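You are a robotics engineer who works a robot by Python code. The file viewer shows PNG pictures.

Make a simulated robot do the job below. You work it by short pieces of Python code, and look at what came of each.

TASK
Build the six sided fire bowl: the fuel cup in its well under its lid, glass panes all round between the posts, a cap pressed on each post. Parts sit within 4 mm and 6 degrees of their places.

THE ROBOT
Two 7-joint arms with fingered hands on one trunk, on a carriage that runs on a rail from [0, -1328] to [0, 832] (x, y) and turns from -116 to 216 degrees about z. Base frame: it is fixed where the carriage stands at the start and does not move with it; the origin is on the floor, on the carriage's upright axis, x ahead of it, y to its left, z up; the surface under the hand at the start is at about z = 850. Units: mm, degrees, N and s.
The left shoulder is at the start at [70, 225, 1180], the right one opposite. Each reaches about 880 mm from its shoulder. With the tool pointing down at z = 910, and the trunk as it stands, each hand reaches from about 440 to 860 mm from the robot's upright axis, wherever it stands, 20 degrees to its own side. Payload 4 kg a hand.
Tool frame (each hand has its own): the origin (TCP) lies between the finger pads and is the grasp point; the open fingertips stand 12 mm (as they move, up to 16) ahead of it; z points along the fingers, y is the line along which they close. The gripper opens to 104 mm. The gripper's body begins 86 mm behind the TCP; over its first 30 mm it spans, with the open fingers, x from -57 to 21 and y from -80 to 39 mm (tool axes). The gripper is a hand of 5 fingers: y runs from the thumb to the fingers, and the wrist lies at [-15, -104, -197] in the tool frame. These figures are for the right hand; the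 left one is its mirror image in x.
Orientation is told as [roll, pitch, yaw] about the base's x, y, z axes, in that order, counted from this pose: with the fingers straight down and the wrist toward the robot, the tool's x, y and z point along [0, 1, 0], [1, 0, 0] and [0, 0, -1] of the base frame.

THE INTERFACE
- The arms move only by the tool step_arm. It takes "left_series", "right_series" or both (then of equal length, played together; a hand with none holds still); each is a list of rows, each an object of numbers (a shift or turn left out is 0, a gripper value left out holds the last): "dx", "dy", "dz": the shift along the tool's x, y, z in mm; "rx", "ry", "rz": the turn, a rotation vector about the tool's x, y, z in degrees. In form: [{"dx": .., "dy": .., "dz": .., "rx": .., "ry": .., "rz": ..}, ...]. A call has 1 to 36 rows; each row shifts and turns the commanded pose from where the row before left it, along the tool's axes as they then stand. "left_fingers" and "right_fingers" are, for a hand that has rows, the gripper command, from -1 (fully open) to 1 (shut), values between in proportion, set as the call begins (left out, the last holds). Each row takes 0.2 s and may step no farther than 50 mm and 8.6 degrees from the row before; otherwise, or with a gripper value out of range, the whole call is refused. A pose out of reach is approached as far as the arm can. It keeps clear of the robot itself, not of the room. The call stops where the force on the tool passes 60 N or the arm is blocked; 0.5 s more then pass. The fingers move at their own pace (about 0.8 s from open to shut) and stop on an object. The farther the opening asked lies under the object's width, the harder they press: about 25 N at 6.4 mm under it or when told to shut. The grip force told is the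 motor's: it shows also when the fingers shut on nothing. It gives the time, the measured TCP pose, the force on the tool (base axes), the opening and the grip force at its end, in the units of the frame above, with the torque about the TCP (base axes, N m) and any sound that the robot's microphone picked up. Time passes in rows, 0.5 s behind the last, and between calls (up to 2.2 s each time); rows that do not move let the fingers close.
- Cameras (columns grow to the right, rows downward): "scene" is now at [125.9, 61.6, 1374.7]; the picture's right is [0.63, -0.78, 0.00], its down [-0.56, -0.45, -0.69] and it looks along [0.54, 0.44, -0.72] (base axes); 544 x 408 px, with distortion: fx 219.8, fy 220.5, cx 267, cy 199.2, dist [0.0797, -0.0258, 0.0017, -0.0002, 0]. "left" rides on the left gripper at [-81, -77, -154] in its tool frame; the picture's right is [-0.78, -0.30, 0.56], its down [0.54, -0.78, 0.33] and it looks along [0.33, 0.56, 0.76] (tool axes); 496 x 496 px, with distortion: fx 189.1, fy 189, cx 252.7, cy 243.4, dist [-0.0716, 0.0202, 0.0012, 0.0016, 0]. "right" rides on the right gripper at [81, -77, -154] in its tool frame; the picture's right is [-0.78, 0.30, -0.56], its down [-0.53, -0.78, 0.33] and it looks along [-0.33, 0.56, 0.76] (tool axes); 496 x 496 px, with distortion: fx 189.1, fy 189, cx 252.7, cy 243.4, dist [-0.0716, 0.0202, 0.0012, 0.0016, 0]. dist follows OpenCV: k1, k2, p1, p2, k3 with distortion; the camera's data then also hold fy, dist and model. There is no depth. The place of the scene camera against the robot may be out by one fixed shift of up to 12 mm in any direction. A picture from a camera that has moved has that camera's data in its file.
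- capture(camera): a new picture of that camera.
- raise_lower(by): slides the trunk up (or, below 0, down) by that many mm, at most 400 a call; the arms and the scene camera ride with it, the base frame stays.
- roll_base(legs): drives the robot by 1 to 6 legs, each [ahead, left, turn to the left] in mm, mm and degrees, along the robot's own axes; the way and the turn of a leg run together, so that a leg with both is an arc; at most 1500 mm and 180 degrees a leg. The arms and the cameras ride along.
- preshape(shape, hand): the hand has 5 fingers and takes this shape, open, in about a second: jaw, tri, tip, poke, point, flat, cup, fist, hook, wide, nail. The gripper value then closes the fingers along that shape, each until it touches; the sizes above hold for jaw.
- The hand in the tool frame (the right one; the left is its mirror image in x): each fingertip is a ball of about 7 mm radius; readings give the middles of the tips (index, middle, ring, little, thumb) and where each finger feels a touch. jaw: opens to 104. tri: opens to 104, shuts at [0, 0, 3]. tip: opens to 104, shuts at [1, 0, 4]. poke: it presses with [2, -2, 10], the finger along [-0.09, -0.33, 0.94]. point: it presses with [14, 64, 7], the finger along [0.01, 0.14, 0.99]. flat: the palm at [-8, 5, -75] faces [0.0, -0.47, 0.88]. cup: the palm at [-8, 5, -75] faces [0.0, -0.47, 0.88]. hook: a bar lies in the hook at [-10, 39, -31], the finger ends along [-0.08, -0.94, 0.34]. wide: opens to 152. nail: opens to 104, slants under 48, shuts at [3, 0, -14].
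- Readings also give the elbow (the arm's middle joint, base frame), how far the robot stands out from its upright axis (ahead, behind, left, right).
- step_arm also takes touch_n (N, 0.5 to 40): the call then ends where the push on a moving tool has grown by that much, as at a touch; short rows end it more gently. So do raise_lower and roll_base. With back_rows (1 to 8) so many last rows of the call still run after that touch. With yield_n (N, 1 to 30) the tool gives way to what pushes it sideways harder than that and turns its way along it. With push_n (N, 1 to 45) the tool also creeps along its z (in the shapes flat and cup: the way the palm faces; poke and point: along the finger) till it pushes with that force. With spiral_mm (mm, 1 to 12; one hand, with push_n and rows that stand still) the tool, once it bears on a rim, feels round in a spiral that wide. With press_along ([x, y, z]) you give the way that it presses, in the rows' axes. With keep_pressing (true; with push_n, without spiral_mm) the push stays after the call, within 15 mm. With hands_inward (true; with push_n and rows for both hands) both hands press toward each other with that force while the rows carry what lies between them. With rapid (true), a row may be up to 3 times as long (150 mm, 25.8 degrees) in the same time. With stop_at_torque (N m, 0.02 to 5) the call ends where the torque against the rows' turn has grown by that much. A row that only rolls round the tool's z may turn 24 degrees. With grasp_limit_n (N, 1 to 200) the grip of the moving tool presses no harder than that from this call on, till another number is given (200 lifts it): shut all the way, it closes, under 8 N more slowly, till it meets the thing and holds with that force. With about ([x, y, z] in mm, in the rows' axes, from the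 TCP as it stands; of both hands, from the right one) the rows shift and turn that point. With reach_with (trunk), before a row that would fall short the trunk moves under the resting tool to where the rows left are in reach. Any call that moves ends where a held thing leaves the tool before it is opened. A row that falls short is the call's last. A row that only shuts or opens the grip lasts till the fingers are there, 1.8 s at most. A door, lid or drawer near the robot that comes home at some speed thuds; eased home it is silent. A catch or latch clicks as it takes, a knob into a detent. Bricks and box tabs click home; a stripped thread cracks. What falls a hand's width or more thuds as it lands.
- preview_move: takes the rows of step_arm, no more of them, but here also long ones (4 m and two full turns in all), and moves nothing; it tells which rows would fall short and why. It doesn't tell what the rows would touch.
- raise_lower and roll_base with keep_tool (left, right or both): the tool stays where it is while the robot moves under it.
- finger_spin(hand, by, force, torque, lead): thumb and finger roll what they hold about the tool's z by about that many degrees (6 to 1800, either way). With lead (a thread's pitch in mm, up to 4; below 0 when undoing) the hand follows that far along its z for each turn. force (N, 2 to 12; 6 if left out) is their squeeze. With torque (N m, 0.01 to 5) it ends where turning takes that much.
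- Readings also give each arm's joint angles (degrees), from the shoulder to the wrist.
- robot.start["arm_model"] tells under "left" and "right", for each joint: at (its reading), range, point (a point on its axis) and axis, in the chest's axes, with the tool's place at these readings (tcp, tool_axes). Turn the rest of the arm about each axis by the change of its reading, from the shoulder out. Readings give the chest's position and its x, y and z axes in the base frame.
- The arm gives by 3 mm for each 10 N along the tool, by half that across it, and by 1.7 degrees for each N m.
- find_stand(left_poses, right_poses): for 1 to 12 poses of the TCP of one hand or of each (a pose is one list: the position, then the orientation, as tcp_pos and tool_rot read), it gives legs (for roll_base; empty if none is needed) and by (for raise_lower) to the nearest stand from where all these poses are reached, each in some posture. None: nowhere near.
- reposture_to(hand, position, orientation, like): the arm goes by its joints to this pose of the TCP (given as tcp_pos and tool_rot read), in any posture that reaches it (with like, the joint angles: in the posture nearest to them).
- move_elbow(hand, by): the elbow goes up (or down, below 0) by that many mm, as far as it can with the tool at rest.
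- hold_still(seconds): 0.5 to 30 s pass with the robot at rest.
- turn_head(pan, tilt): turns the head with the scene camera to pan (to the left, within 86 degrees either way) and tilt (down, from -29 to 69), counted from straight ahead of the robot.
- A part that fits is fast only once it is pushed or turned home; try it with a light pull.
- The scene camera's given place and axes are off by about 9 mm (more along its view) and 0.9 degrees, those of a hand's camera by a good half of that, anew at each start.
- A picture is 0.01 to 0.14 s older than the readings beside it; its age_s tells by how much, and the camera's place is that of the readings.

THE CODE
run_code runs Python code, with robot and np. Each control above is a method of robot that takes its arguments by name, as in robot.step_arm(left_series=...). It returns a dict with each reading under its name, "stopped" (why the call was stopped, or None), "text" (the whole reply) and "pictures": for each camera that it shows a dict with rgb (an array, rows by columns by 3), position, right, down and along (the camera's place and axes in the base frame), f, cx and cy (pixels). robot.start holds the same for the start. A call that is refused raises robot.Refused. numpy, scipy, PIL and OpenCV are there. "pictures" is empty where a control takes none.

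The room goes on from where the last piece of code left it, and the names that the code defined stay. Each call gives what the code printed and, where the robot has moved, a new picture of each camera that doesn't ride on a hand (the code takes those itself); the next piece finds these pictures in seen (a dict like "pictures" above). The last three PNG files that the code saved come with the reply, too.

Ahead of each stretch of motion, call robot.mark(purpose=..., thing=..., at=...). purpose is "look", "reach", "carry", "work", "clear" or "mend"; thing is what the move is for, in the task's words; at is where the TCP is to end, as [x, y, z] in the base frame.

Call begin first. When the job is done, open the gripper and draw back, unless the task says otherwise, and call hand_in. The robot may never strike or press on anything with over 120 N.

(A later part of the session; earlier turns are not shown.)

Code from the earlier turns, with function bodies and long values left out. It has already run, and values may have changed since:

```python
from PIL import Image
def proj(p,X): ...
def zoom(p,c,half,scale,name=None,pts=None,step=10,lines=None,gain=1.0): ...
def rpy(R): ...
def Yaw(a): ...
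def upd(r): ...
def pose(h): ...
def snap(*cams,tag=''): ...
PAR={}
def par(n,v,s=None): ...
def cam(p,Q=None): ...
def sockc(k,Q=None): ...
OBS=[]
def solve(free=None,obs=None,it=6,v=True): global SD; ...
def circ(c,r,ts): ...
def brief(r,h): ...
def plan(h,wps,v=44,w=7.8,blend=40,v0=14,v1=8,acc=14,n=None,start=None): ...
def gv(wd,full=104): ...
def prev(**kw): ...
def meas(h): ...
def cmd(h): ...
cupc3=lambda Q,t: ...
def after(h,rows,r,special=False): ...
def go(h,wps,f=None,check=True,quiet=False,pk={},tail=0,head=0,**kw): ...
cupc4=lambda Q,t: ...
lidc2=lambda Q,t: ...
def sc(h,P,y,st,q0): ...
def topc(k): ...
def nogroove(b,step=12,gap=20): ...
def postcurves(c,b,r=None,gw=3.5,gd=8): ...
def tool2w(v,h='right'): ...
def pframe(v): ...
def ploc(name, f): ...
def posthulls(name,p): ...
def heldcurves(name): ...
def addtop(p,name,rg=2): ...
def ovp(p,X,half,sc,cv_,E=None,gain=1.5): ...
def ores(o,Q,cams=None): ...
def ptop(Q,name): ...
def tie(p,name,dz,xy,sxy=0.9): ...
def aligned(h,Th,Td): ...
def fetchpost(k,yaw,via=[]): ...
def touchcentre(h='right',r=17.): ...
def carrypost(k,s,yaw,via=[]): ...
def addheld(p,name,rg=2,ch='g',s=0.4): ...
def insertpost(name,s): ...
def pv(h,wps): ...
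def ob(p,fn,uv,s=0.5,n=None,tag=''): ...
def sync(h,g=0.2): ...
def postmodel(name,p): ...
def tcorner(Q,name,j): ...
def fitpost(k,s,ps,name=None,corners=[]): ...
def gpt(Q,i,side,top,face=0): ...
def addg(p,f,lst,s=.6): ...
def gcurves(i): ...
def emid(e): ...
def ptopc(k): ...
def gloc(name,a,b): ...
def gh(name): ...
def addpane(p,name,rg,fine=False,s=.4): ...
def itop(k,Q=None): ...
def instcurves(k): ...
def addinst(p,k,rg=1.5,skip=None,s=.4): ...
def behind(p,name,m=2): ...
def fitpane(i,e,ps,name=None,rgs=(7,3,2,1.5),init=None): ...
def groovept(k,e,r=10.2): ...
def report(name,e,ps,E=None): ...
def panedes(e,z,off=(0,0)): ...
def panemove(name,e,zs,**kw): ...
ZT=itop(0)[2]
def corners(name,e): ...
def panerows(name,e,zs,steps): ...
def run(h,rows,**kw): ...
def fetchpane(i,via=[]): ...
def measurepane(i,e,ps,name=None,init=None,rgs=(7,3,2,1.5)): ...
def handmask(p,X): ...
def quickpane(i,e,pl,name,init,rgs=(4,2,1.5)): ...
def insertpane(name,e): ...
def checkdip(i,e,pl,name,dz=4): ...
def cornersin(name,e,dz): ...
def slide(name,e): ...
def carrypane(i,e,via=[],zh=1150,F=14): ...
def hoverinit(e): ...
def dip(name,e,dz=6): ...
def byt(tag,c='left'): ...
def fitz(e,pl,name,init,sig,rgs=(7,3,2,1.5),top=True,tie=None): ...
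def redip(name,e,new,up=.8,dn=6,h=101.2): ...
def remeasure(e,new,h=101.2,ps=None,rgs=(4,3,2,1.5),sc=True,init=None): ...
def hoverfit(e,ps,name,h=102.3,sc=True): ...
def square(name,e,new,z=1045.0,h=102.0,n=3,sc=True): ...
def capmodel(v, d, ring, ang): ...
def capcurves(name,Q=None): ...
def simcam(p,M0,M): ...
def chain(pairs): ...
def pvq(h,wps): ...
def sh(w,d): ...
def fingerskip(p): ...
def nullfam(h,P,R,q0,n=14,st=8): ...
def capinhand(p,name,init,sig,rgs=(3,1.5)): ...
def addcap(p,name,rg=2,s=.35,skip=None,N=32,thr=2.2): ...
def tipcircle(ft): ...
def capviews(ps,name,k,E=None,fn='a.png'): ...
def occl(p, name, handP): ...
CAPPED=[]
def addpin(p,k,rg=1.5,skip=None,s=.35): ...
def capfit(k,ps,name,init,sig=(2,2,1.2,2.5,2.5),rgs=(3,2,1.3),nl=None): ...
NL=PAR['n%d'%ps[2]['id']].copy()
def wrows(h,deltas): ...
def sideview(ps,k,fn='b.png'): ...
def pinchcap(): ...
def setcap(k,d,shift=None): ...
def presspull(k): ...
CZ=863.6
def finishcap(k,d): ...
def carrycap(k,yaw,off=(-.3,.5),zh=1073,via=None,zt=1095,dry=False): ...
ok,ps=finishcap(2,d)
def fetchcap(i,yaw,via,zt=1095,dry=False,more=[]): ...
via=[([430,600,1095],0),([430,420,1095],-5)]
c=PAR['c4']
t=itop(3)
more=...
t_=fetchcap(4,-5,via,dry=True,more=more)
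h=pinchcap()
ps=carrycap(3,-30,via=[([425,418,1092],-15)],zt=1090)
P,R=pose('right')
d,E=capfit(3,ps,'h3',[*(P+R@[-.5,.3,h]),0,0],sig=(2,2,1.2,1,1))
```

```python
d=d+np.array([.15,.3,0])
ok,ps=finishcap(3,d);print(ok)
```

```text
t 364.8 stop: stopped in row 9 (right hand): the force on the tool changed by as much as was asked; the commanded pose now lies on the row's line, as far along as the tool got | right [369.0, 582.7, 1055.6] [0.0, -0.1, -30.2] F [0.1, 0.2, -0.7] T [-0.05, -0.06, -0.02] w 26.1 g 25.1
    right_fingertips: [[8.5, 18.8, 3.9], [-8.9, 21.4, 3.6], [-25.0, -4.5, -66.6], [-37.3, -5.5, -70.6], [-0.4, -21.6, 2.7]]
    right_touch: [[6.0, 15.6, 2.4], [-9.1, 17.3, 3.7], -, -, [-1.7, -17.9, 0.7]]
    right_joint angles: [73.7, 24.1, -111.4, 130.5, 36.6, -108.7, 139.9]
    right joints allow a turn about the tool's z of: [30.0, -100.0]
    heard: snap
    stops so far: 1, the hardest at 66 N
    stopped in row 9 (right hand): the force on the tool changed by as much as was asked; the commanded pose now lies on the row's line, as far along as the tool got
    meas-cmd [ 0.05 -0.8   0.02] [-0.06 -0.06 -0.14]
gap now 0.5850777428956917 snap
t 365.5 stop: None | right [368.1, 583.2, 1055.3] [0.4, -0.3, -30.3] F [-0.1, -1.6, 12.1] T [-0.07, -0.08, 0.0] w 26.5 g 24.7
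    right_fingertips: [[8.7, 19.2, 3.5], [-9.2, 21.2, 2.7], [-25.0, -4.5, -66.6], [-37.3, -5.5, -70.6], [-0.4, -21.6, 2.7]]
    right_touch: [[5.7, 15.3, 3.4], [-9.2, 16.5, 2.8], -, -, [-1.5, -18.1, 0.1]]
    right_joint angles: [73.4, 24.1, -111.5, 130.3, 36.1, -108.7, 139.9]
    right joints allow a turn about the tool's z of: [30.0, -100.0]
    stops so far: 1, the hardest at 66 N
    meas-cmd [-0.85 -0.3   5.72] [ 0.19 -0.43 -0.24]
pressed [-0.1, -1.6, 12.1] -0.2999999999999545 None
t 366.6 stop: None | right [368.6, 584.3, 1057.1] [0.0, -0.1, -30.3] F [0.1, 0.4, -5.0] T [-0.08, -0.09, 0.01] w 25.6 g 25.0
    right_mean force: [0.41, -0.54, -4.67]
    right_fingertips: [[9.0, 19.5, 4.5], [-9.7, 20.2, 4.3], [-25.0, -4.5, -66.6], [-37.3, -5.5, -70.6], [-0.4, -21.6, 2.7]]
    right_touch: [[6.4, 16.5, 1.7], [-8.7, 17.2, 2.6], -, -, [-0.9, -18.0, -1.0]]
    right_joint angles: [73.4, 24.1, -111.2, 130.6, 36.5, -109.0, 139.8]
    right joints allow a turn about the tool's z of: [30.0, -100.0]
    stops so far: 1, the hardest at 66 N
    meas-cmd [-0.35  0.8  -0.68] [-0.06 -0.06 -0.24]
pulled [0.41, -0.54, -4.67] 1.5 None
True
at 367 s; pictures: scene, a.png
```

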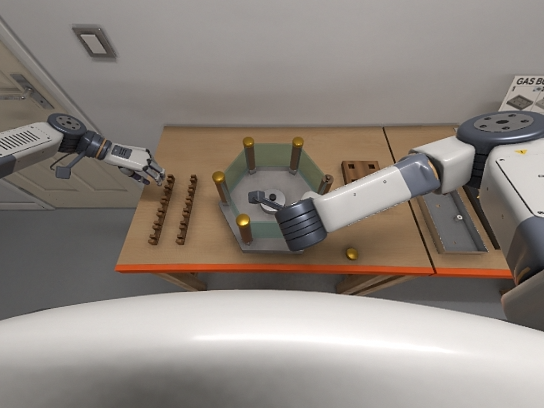

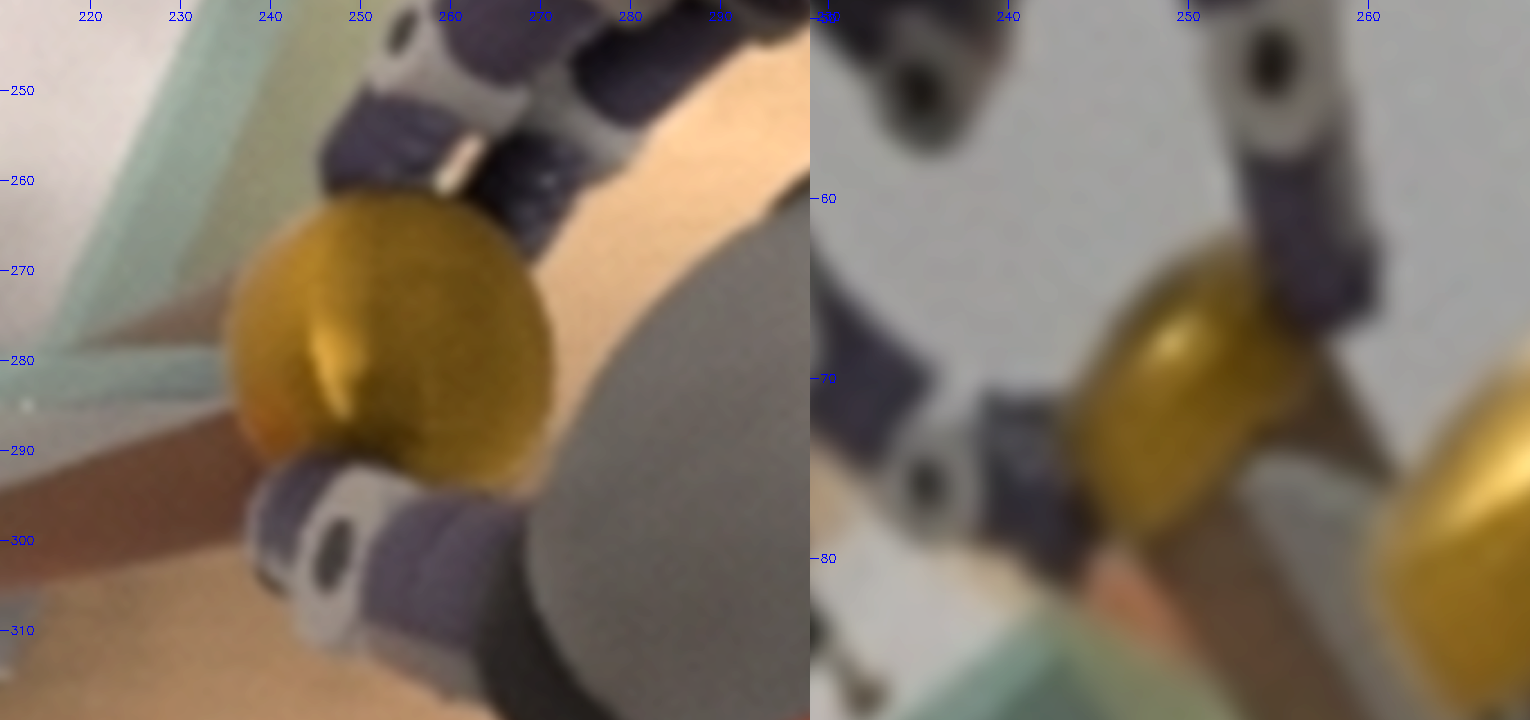

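```python
CAPPED.append(3)
via=[([420,425,1090],-12)];c=PAR['c3']
more=[([338,400,923],0),([440,415,1095],5),([510,499,1095],10),([510,499,1048],10)]
t_=fetchcap(3,0,via,zt=1088,dry=True,more=more);print(t_)
if t_=='OK':
    run('right',wrows('right',[[0,0,-2.5]]))
    p=fetchcap(3,0,via,zt=1088)
```

```text
OK
t 367.0 stop: None | right [369.8, 584.1, 1055.3] [0.1, -0.1, -30.3] F [-0.1, -0.2, -1.4] T [-0.06, -0.08, 0.03] w 25.6 g 25.3
    right_fingertips: [[9.0, 19.5, 4.5], [-9.7, 20.2, 4.3], [-25.0, -4.5, -66.6], [-37.3, -5.5, -70.6], [-0.4, -21.6, 2.7]]
    right_touch: [[6.2, 15.7, 2.1], [-9.4, 17.2, 2.8], -, -, [-0.7, -17.9, 1.0]]
    right_joint angles: [73.4, 24.0, -111.2, 130.4, 36.5, -108.9, 139.8]
    right joints allow a turn about the tool's z of: [30.0, -100.0]
    stops so far: 1, the hardest at 66 N
    meas-cmd [0.85 0.6  0.02] [ 0.03 -0.11 -0.24]
t 372.1 stop: None | right [337.3, 400.8, 863.9] [0.1, 0.0, -0.1] F [0.0, -0.2, -0.3] T [-0.01, -0.03, -0.03] w 50.1 g 0.1
    right_fingertips: [[9.0, 32.4, 3.8], [-9.5, 31.8, 3.6], [-24.7, -7.2, -55.2], [-36.8, -9.6, -62.4], [0.0, -33.3, 3.3]]
    right_joint angles: [51.1, 59.4, -122.4, 113.0, -17.4, -54.4, 116.0]
    right joints allow a turn about the tool's z of: [120.0, -310.0]
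    stops so far: 1, the hardest at 66 N
    meas-cmd [0.13 0.55 0.3 ] [ 0.1  0.  -0.1]
tmpc [336.49 402.06 849.83] in hand [ 1.23 -0.81 14.07]
at 372 s; pictures: scene, b.png
```

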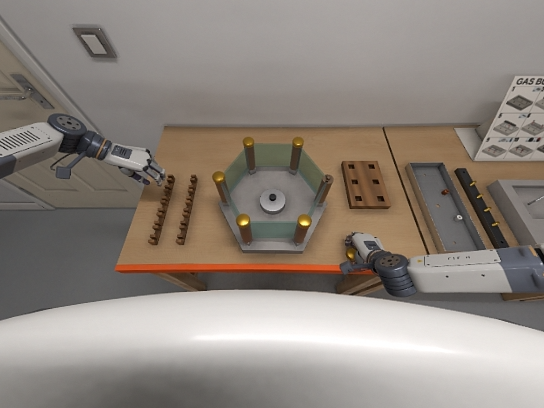

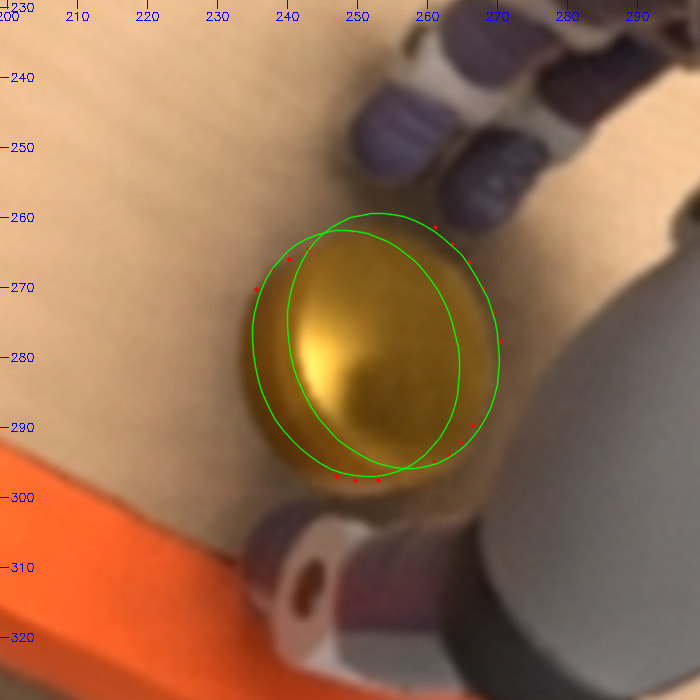

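```python
h=pinchcap()
ps=carrycap(4,10,via=[([440,415,1095],5)],off=(-1,.3))
P,R=pose('right');d,E=capfit(4,ps,'h4',[*(P+R@[-.5,.3,h]),0,0],sig=(2,2,1.2,1,1))
```

```text
t 374.1 stop: None | right [337.1, 401.3, 863.5] [0.0, 0.1, -0.1] F [-0.4, -0.3, 0.2] T [0.0, 0.02, -0.01] w 28.4 g 20.0
    right_mean force: [-0.05, 0.14, 0.25]
    right_fingertips: [[7.9, 20.0, 3.8], [-9.3, 21.3, 4.1], [-24.6, -6.4, -62.5], [-36.5, -8.7, -67.9], [1.5, -23.1, 3.5]]
    right_touch: [[6.7, 16.8, 3.6], [-9.2, 17.8, 2.8], -, -, [1.1, -18.5, 0.8]]
    right_joint angles: [50.9, 59.3, -122.4, 112.8, -17.5, -54.4, 116.1]
    right joints allow a turn about the tool's z of: [120.0, -310.0]
    stops so far: 1, the hardest at 66 N
    meas-cmd [-0.1   0.94  0.74] [-0.02  0.1  -0.08]
h 14.0 tips [-2.3  -0.51] 22.90662930276179
t 377.1 stop: None | right [509.6, 500.9, 1073.0] [-0.2, -0.1, 9.8] F [-0.7, 0.1, 0.3] T [0.03, 0.02, -0.02] w 26.0 g 24.9
    right_fingertips: [[8.9, 19.0, 3.7], [-8.1, 23.4, 4.5], [-24.9, -4.1, -66.0], [-36.6, -6.3, -70.6], [-0.6, -22.1, 3.3]]
    right_touch: [[6.1, 16.0, 1.7], [-7.8, 17.9, 3.7], -, -, [0.4, -17.9, 1.1]]
    right_joint angles: [87.3, 50.7, -114.2, 118.9, 35.1, -55.4, 80.4]
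    right joints allow a turn about the tool's z of: [110.0, -40.0]
    stops so far: 1, the hardest at 66 N
    meas-cmd [ 0.    1.04 -0.  ] [-0.18 -0.13 -0.2 ]
rms 0.79 n 146
h4 [ 510.67  498.27 1059.62    0.5     0.21] +- [0.61 0.55 0.45 0.81 0.85]
n213 [-0.68  0.03  0.15 -0.05 -0.16 -0.3 ] +- [0.77 0.83 0.93 0.16 0.16 0.16]
n215 [-0.33  1.06  1.15 -0.13  0.03  0.08] +- [0.5  0.58 0.6  0.06 0.09 0.06]
ip4 [ 0.28 -0.33  0.  ] +- [0.36 0.42 0.5 ]
pinr [5.52] +- [0.32]
cap - post top [ 0.23 -0.5  17.16]
in hand [-2.87  1.25 13.55] (array([-4.94,  0.55]), np.float64(23.06485711510836))
at 377 s; pictures: scene, a.png
```

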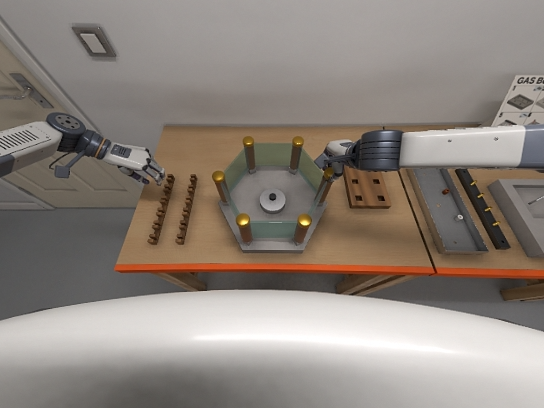

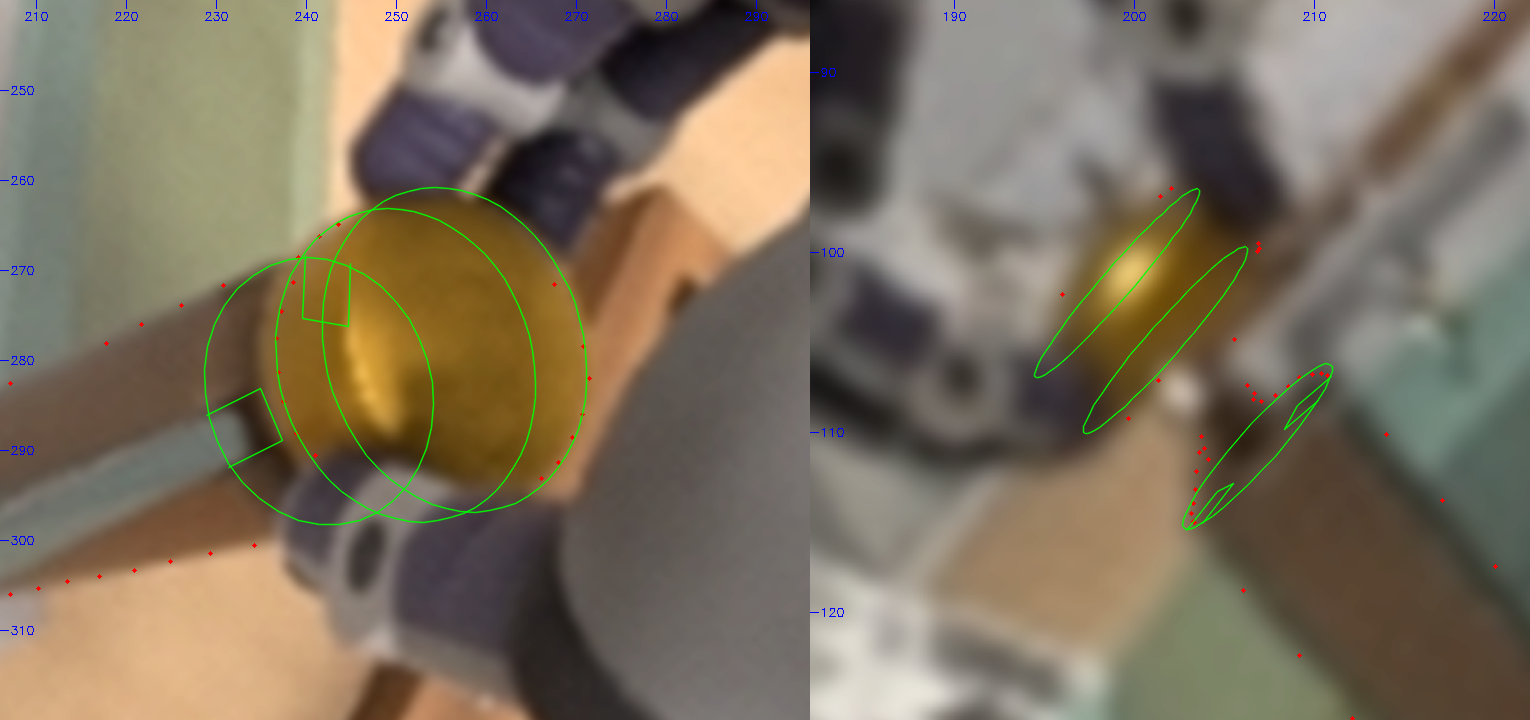

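```python
d=d+np.array([0,.3,0])
gap,r=setcap(4,d)
if r.get('heard') and 'snap' in str(r['heard']) and gap<2.2: ps=presspull(4)
else: ps=snap('right','scene','left',tag='touchc4');sideview(ps,4)
```

```text
t 379.4 stop: stopped in row 8 (right hand): the force on the tool changed by as much as was asked; the commanded pose now lies on the row's line, as far along as the tool got | right [509.4, 500.8, 1056.8] [-0.2, -0.3, 9.9] F [-0.2, 1.3, -0.2] T [0.02, -0.16, 0.02] w 26.0 g 24.9
    right_fingertips: [[8.9, 18.5, 2.8], [-8.4, 21.6, 3.7], [-24.9, -4.1, -66.0], [-36.6, -6.3, -70.6], [-0.6, -22.1, 3.3]]
    right_touch: [[6.9, 14.7, 3.5], [-7.5, 17.6, 2.8], -, -, [0.0, -18.3, 0.9]]
    right_joint angles: [84.5, 50.3, -114.0, 117.4, 32.1, -54.5, 81.4]
    right joints allow a turn about the tool's z of: [120.0, -40.0]
    heard: snap
    stops so far: 1, the hardest at 66 N
    stopped in row 8 (right hand): the force on the tool changed by as much as was asked; the commanded pose now lies on the row's line, as far along as the tool got
    meas-cmd [-0.07  1.12 -0.02] [-0.11 -0.3  -0.06]
gap now 0.9602867796879764 snap
t 380.0 stop: None | right [510.3, 501.1, 1055.5] [-0.1, -0.5, 10.1] F [1.3, 0.6, 9.8] T [-0.02, -0.1, 0.02] w 26.2 g 24.7
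    right_fingertips: [[8.9, 18.5, 2.8], [-8.4, 21.6, 3.7], [-24.9, -4.1, -66.0], [-36.6, -6.3, -70.6], [-0.6, -22.1, 3.3]]
    right_touch: [[6.3, 15.6, 2.3], [-8.2, 18.6, 2.5], -, -, [-0.6, -17.8, 1.3]]
    right_joint angles: [84.0, 50.2, -113.8, 117.2, 31.5, -54.3, 81.6]
    right joints allow a turn about the tool's z of: [120.0, -40.0]
    stops so far: 1, the hardest at 66 N
    meas-cmd [0.83 1.42 4.68] [ 0.02 -0.48  0.14]
pressed [1.3, 0.6, 9.8] -1.2999999999999545 None
t 381.0 stop: None | right [509.5, 499.4, 1057.6] [-0.3, -0.2, 9.9] F [0.2, 0.4, -4.3] T [0.06, -0.13, 0.03] w 25.2 g 25.2
    right_mean force: [0.1, 0.14, -3.54]
    right_fingertips: [[8.9, 18.5, 2.8], [-8.4, 21.6, 3.7], [-24.9, -4.1, -66.0], [-36.6, -6.3, -70.6], [-0.6, -22.1, 3.3]]
    right_touch: [[6.8, 14.2, 2.0], [-8.9, 18.4, 2.8], -, -, [-0.4, -18.6, 1.5]]
    right_joint angles: [84.3, 50.3, -113.7, 117.4, 32.3, -54.6, 81.1]
    right joints allow a turn about the tool's z of: [120.0, -40.0]
    stops so far: 1, the hardest at 66 N
    meas-cmd [ 0.03 -0.28 -1.42] [-0.23 -0.22 -0.06]
pulled [0.1, 0.14, -3.54] 0.7999999999999545 None
at 381 s; pictures: scene, a.png
```

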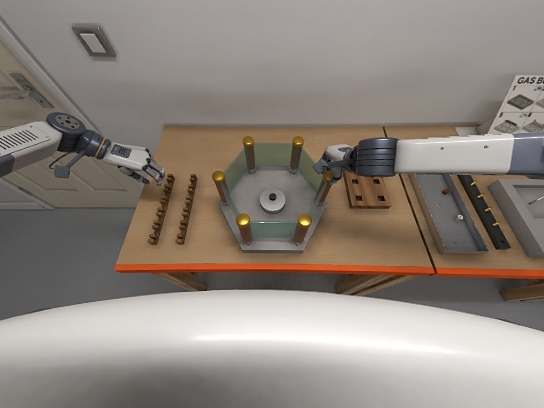

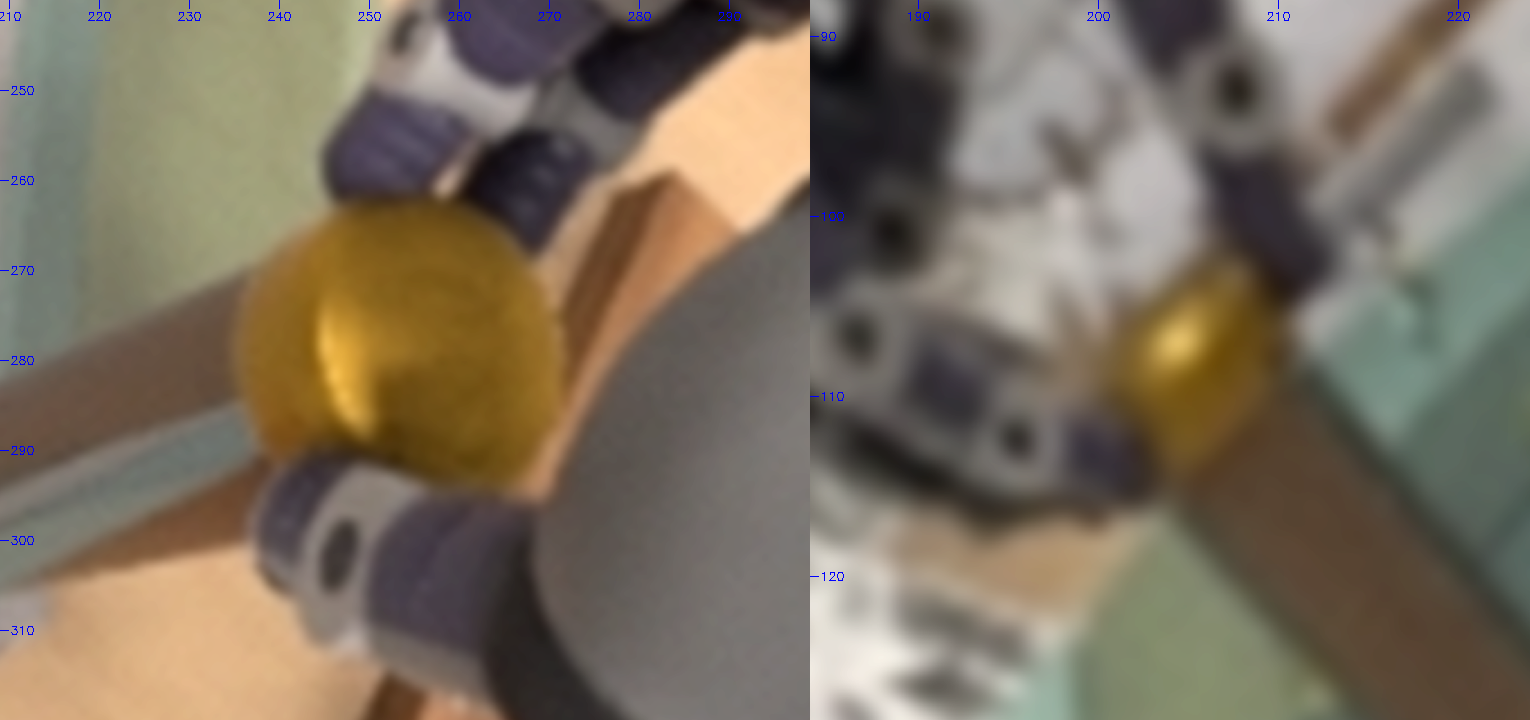

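```python
CAPPED.append(4)
P,R=cmd('right');end=[480,330,1070]
w=[([P[0],P[1],1100],10),([490,400,1100],25),(end,35)]
t_=pvq('right',w);print(t_)
if t_=='OK':
    robot.mark(purpose='clear',thing='cap',at=end)
    go('right',[([P[0],P[1],P[2]+14],R)],f=gv(50),head=2,quiet=True,pk=dict(v0=6,v1=12))
    rows=plan('right',w,start=cmd('right'),blend=[20,40]);print(prev(right_series=rows)[:40])
    r=upd(robot.step_arm(right_series=rows,left_series=[dict(dz=0)]*len(rows),right_fingers=-1,left_fingers=-1));after('right',rows,r);brief(r,'right')
fin=snap('right','scene','left',tag='final')
zoom(fin[1],(273,197),(70,66),8,'a.png',gain=1.15,step=0)
zoom(fin[2],(235,140),(100,95),5.5,'b.png',gain=1.5,step=0)
Image.fromarray(np.asarray(fin[0]['rgb'])).resize((992,992),Image.LANCZOS).save('c.png')
```

```text
OK
every row is in reach
right fingertips a
t 385.0 stop: None | right [480.4, 330.3, 1071.8] [-0.2, -0.1, 34.9] F [0.7, -0.1, -1.1] T [0.0, -0.02, 0.01] w 96.3 g 0.0
    right_fingertips: [[9.5, 58.6, 3.5], [-8.9, 59.1, 2.9], [-25.4, -7.7, -54.6], [-37.3, -8.0, -62.3], [-0.2, -60.2, 0.8]]
    right_joint angles: [97.9, 77.9, -125.5, 109.8, 84.5, -26.4, -4.4]
    left joints allow a turn about the tool's z of: [90.0, -60.0]
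    right joints allow a turn about the tool's z of: [0.0, 0.0]
    stops so far: 1, the hardest at 66 N
at 386 s; pictures: scene, a.png, b.png, c.png
```

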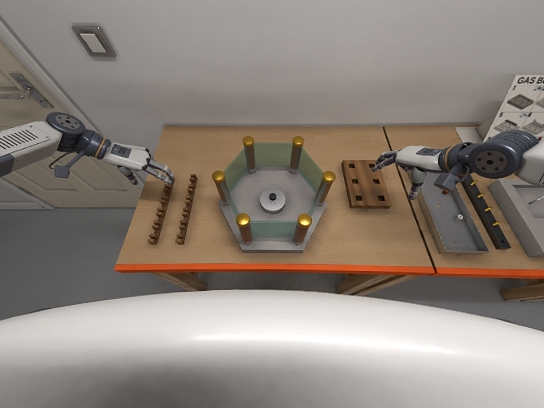

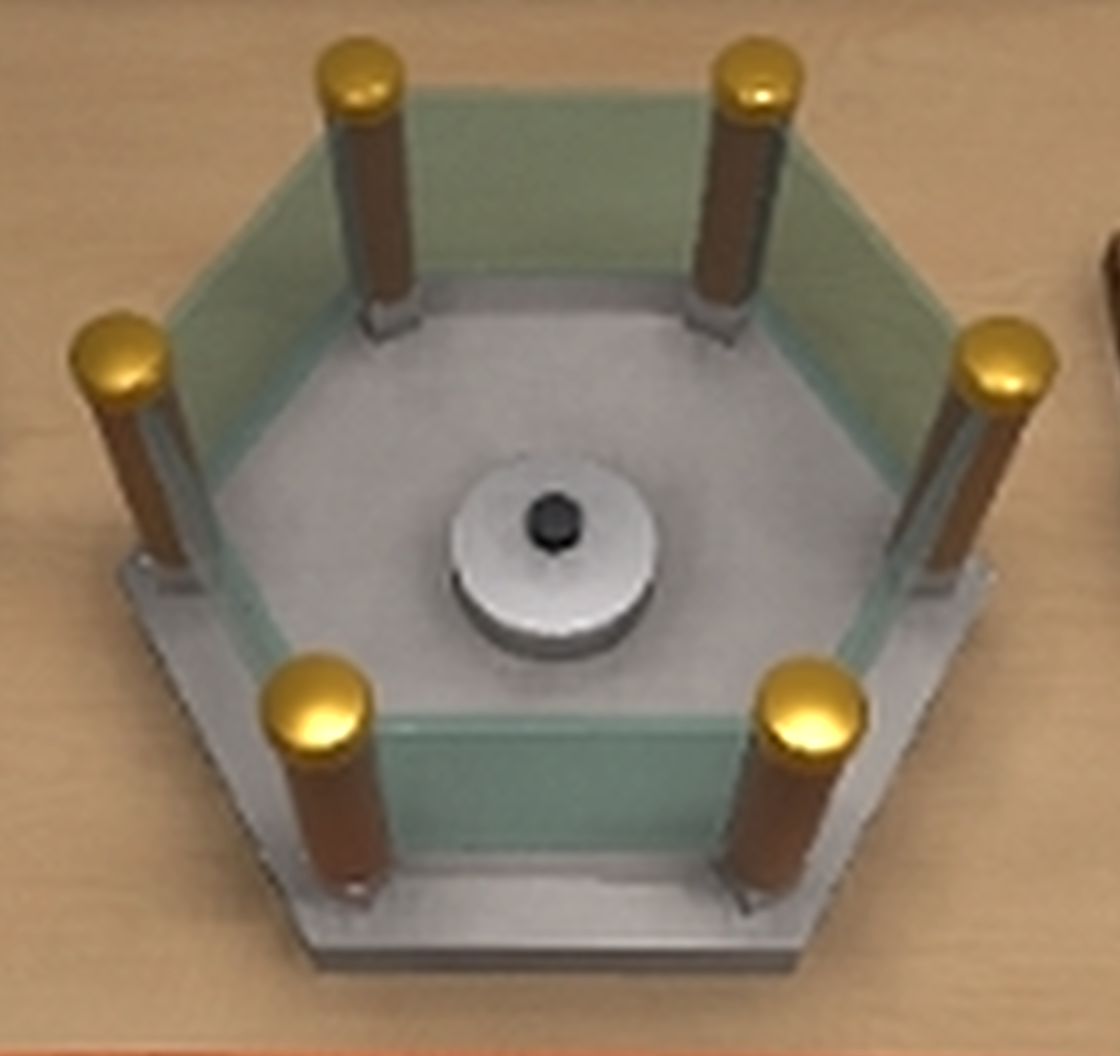

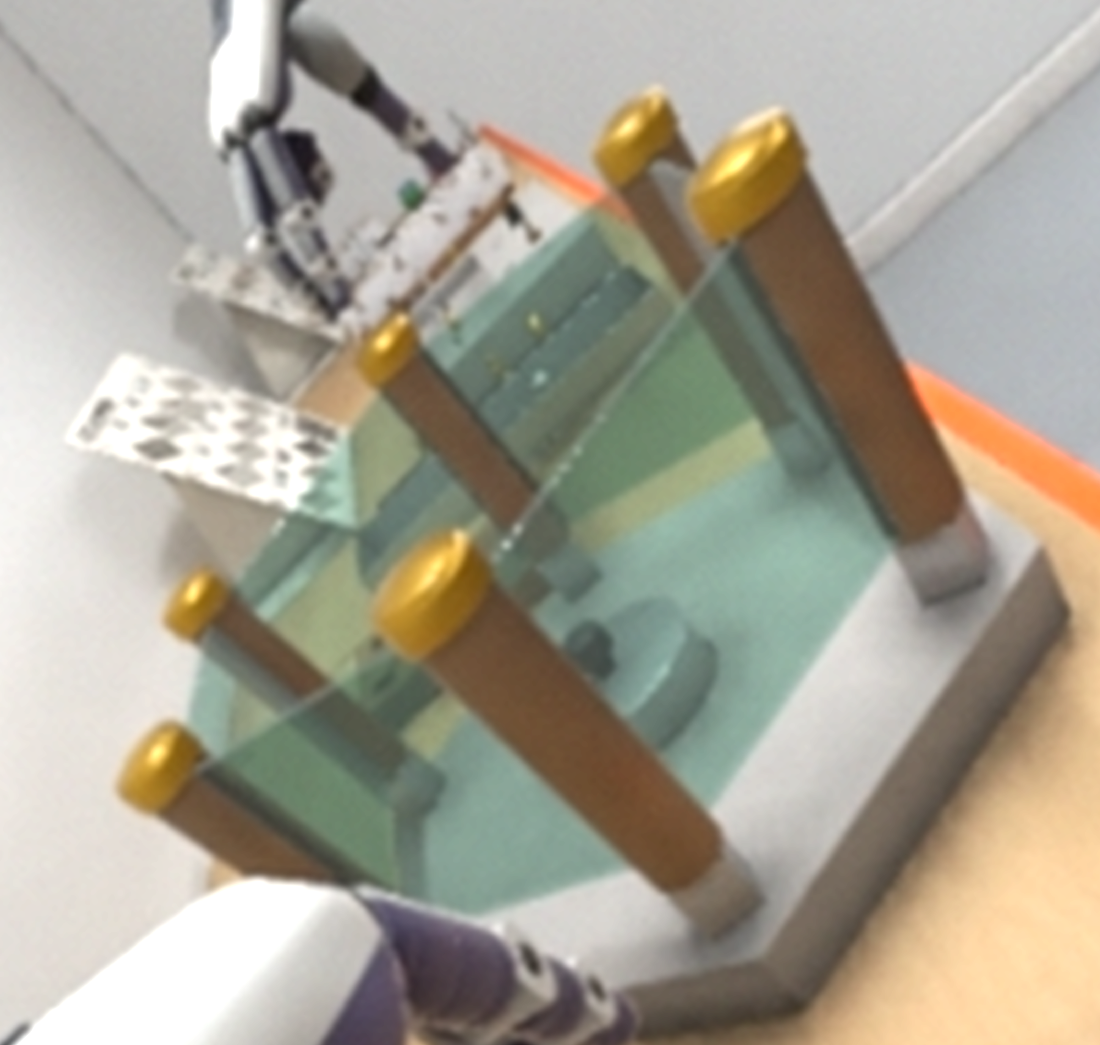

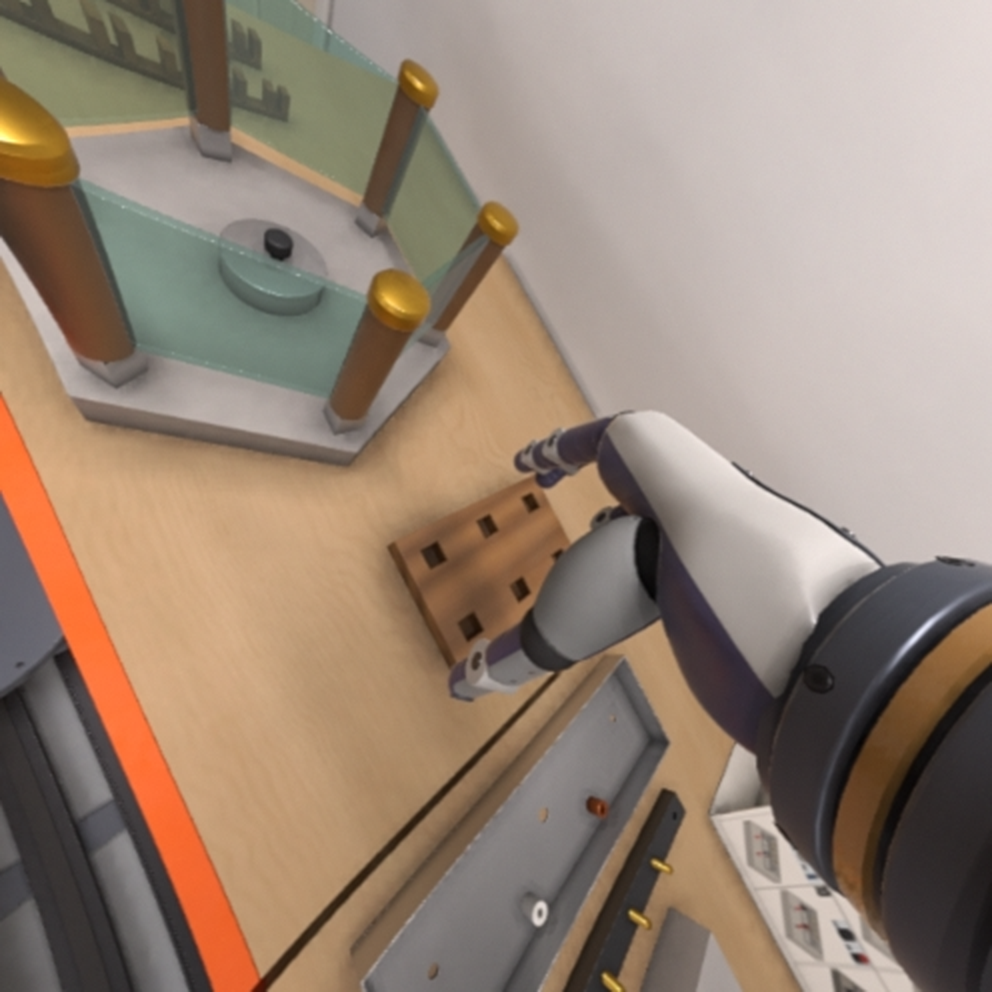

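```python
pr,psn,pl=fin
for k in range(6):par('f%d'%k,[*itop(k)],[3,3,3])
par('n%d'%pl['id'],NL,[.6,.6,.6,.08,.08,.08]);par('n%d'%pr['id'],np.zeros(6),[1.5,1.5,2,.2,.2,.2]);par('n%d'%psn['id'],np.zeros(6),[1,1,1,.15,.15,.15])
for rg in(3,2,1.5):
    n0=len(OBS)
    for p in fin:
        for k in range(6):
            v=itop(k)-cam(p)['position']
            if v@cam(p)['along']<.55*np.linalg.norm(v):continue
            addcap(p,'f%d'%k,min(rg,2) if p is not pr else rg,s=.5)
    solve(free=['f%d'%k for k in range(6)]+['n%d'%p['id'] for p in fin],obs=OBS[n0:],v=rg==1.5);del OBS[n0:]
for k in range(6):print('cap',k,'off its place',(PAR['f%d'%k]-[*sockc(k)[:2],ZT]).round(1))
cv_=[]
for e in range(6):
    par('fp%d'%e,panedes(e,924));cv_+=gh('fp%d'%e)
lidc=[circ([510.2,663.8,937],8,np.arange(0,361,15))]
zoom(psn,(273,197),(70,66),8,'a.png',gain=1.15,step=0,lines=[proj(cam(psn),x) for x in cv_+lidc])
ok_=lambda p,x:((x-cam(p)['position'])@cam(p)['along']>.55*np.linalg.norm(x-cam(p)['position'],axis=1)).all()
zoom(pr,(140,125),(135,115),4.5,'b.png',gain=1.1,step=0,lines=[proj(cam(pr),x) for x in cv_+lidc if ok_(pr,x)])
print({k:PAR[k] for k in('well','cup4','lid2')})
```

```text
rms 0.87 n 387
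cap 0 off its place [ 0.1  0.  -1.5]
cap 1 off its place [-1.   0.  -0.5]
cap 2 off its place [-0.3  0.5 -2.2]
cap 3 off its place [-1.1 -0.2 -1.1]
cap 4 off its place [-0.7 -1.  -1. ]
cap 5 off its place [ 0.6 -0.6 -1.7]
{'well': array([ 45.32, 866.  ]), 'cup4': array([509.69, 664.75, 913.13]), 'lid2': array([509.35, 664.66, 914.2 ])}
at 386 s; pictures: a.png, b.png
```

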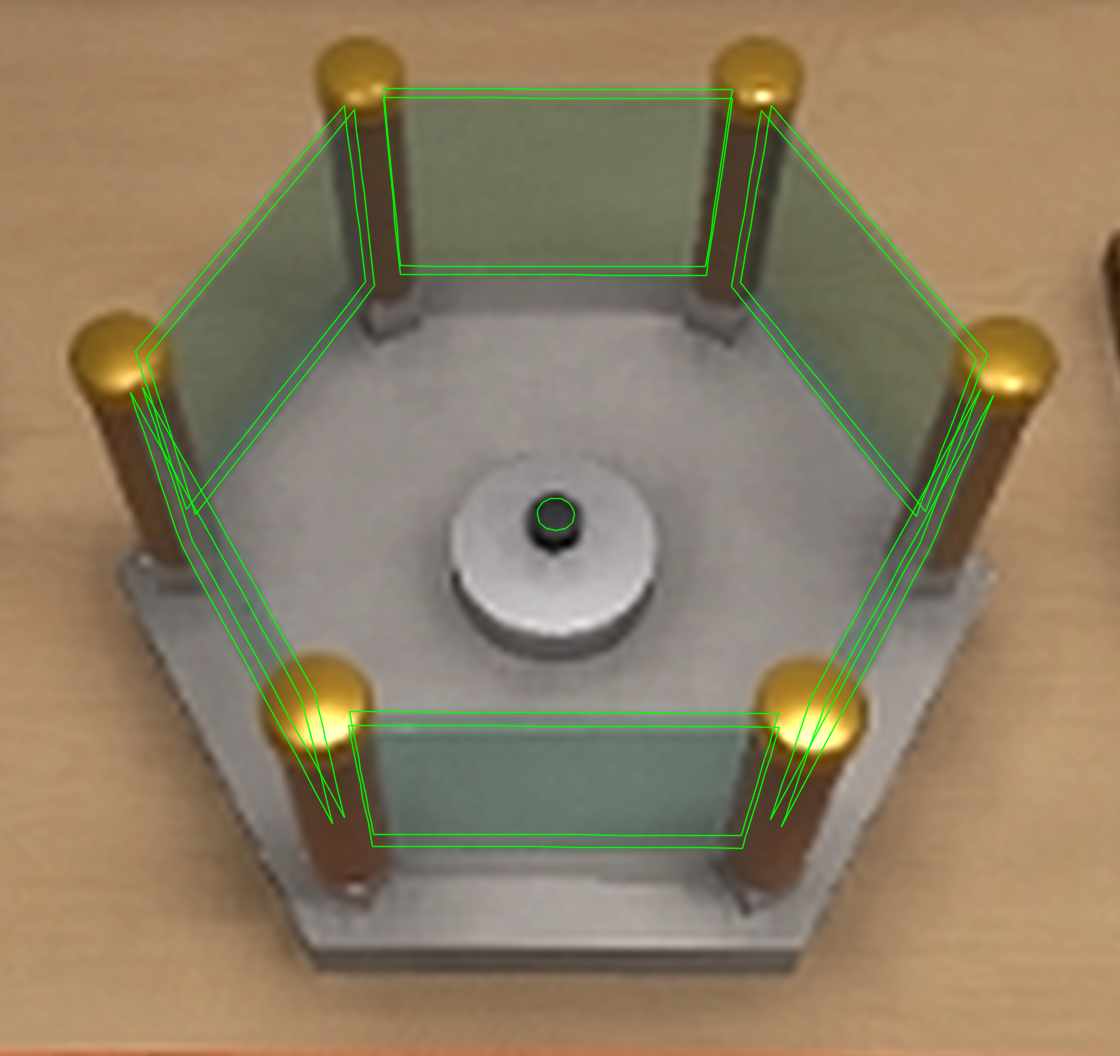

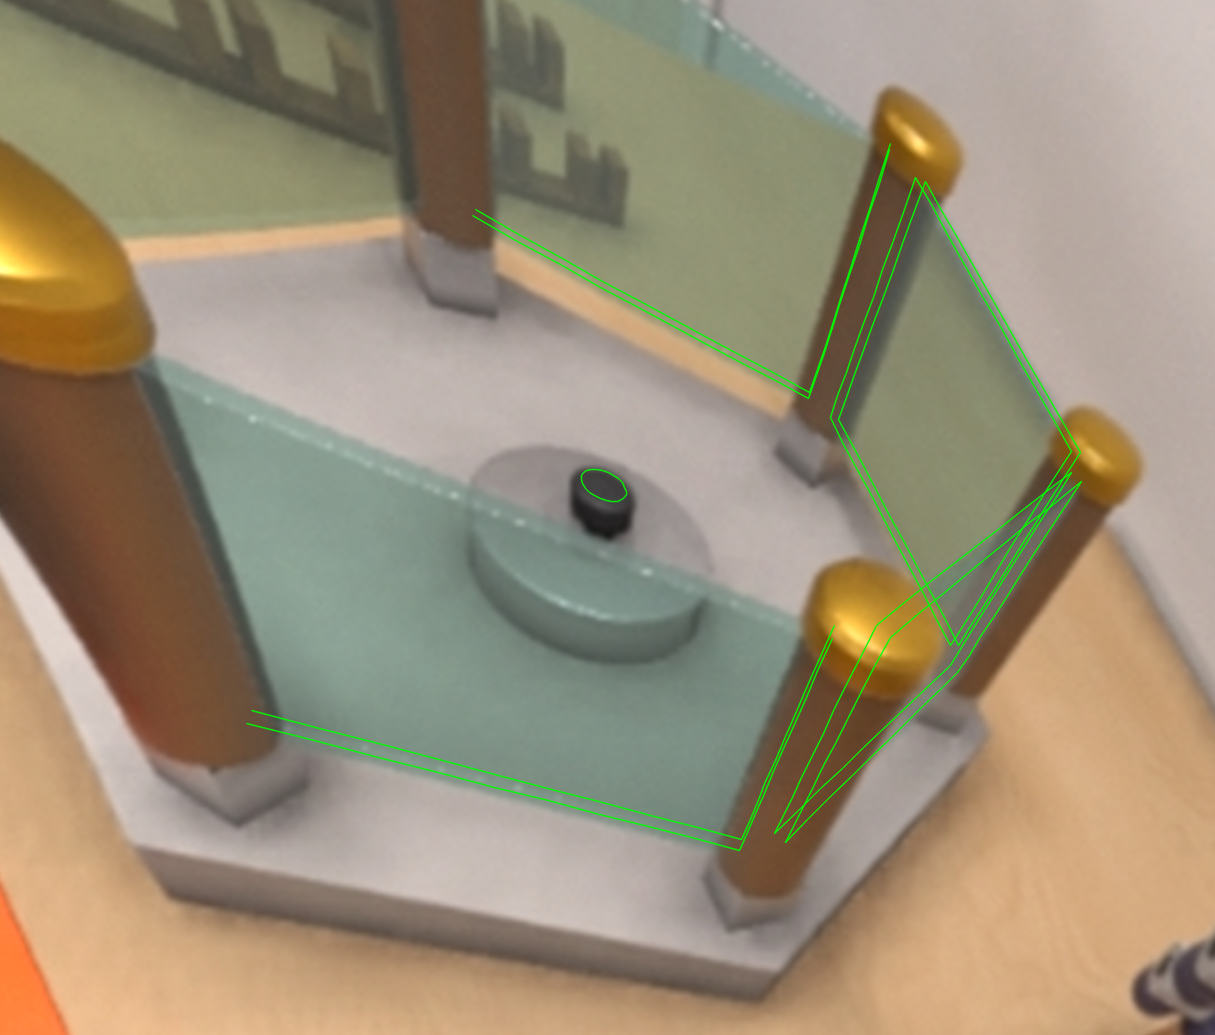

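Request:
hand_in()

```text
Handed in.
```

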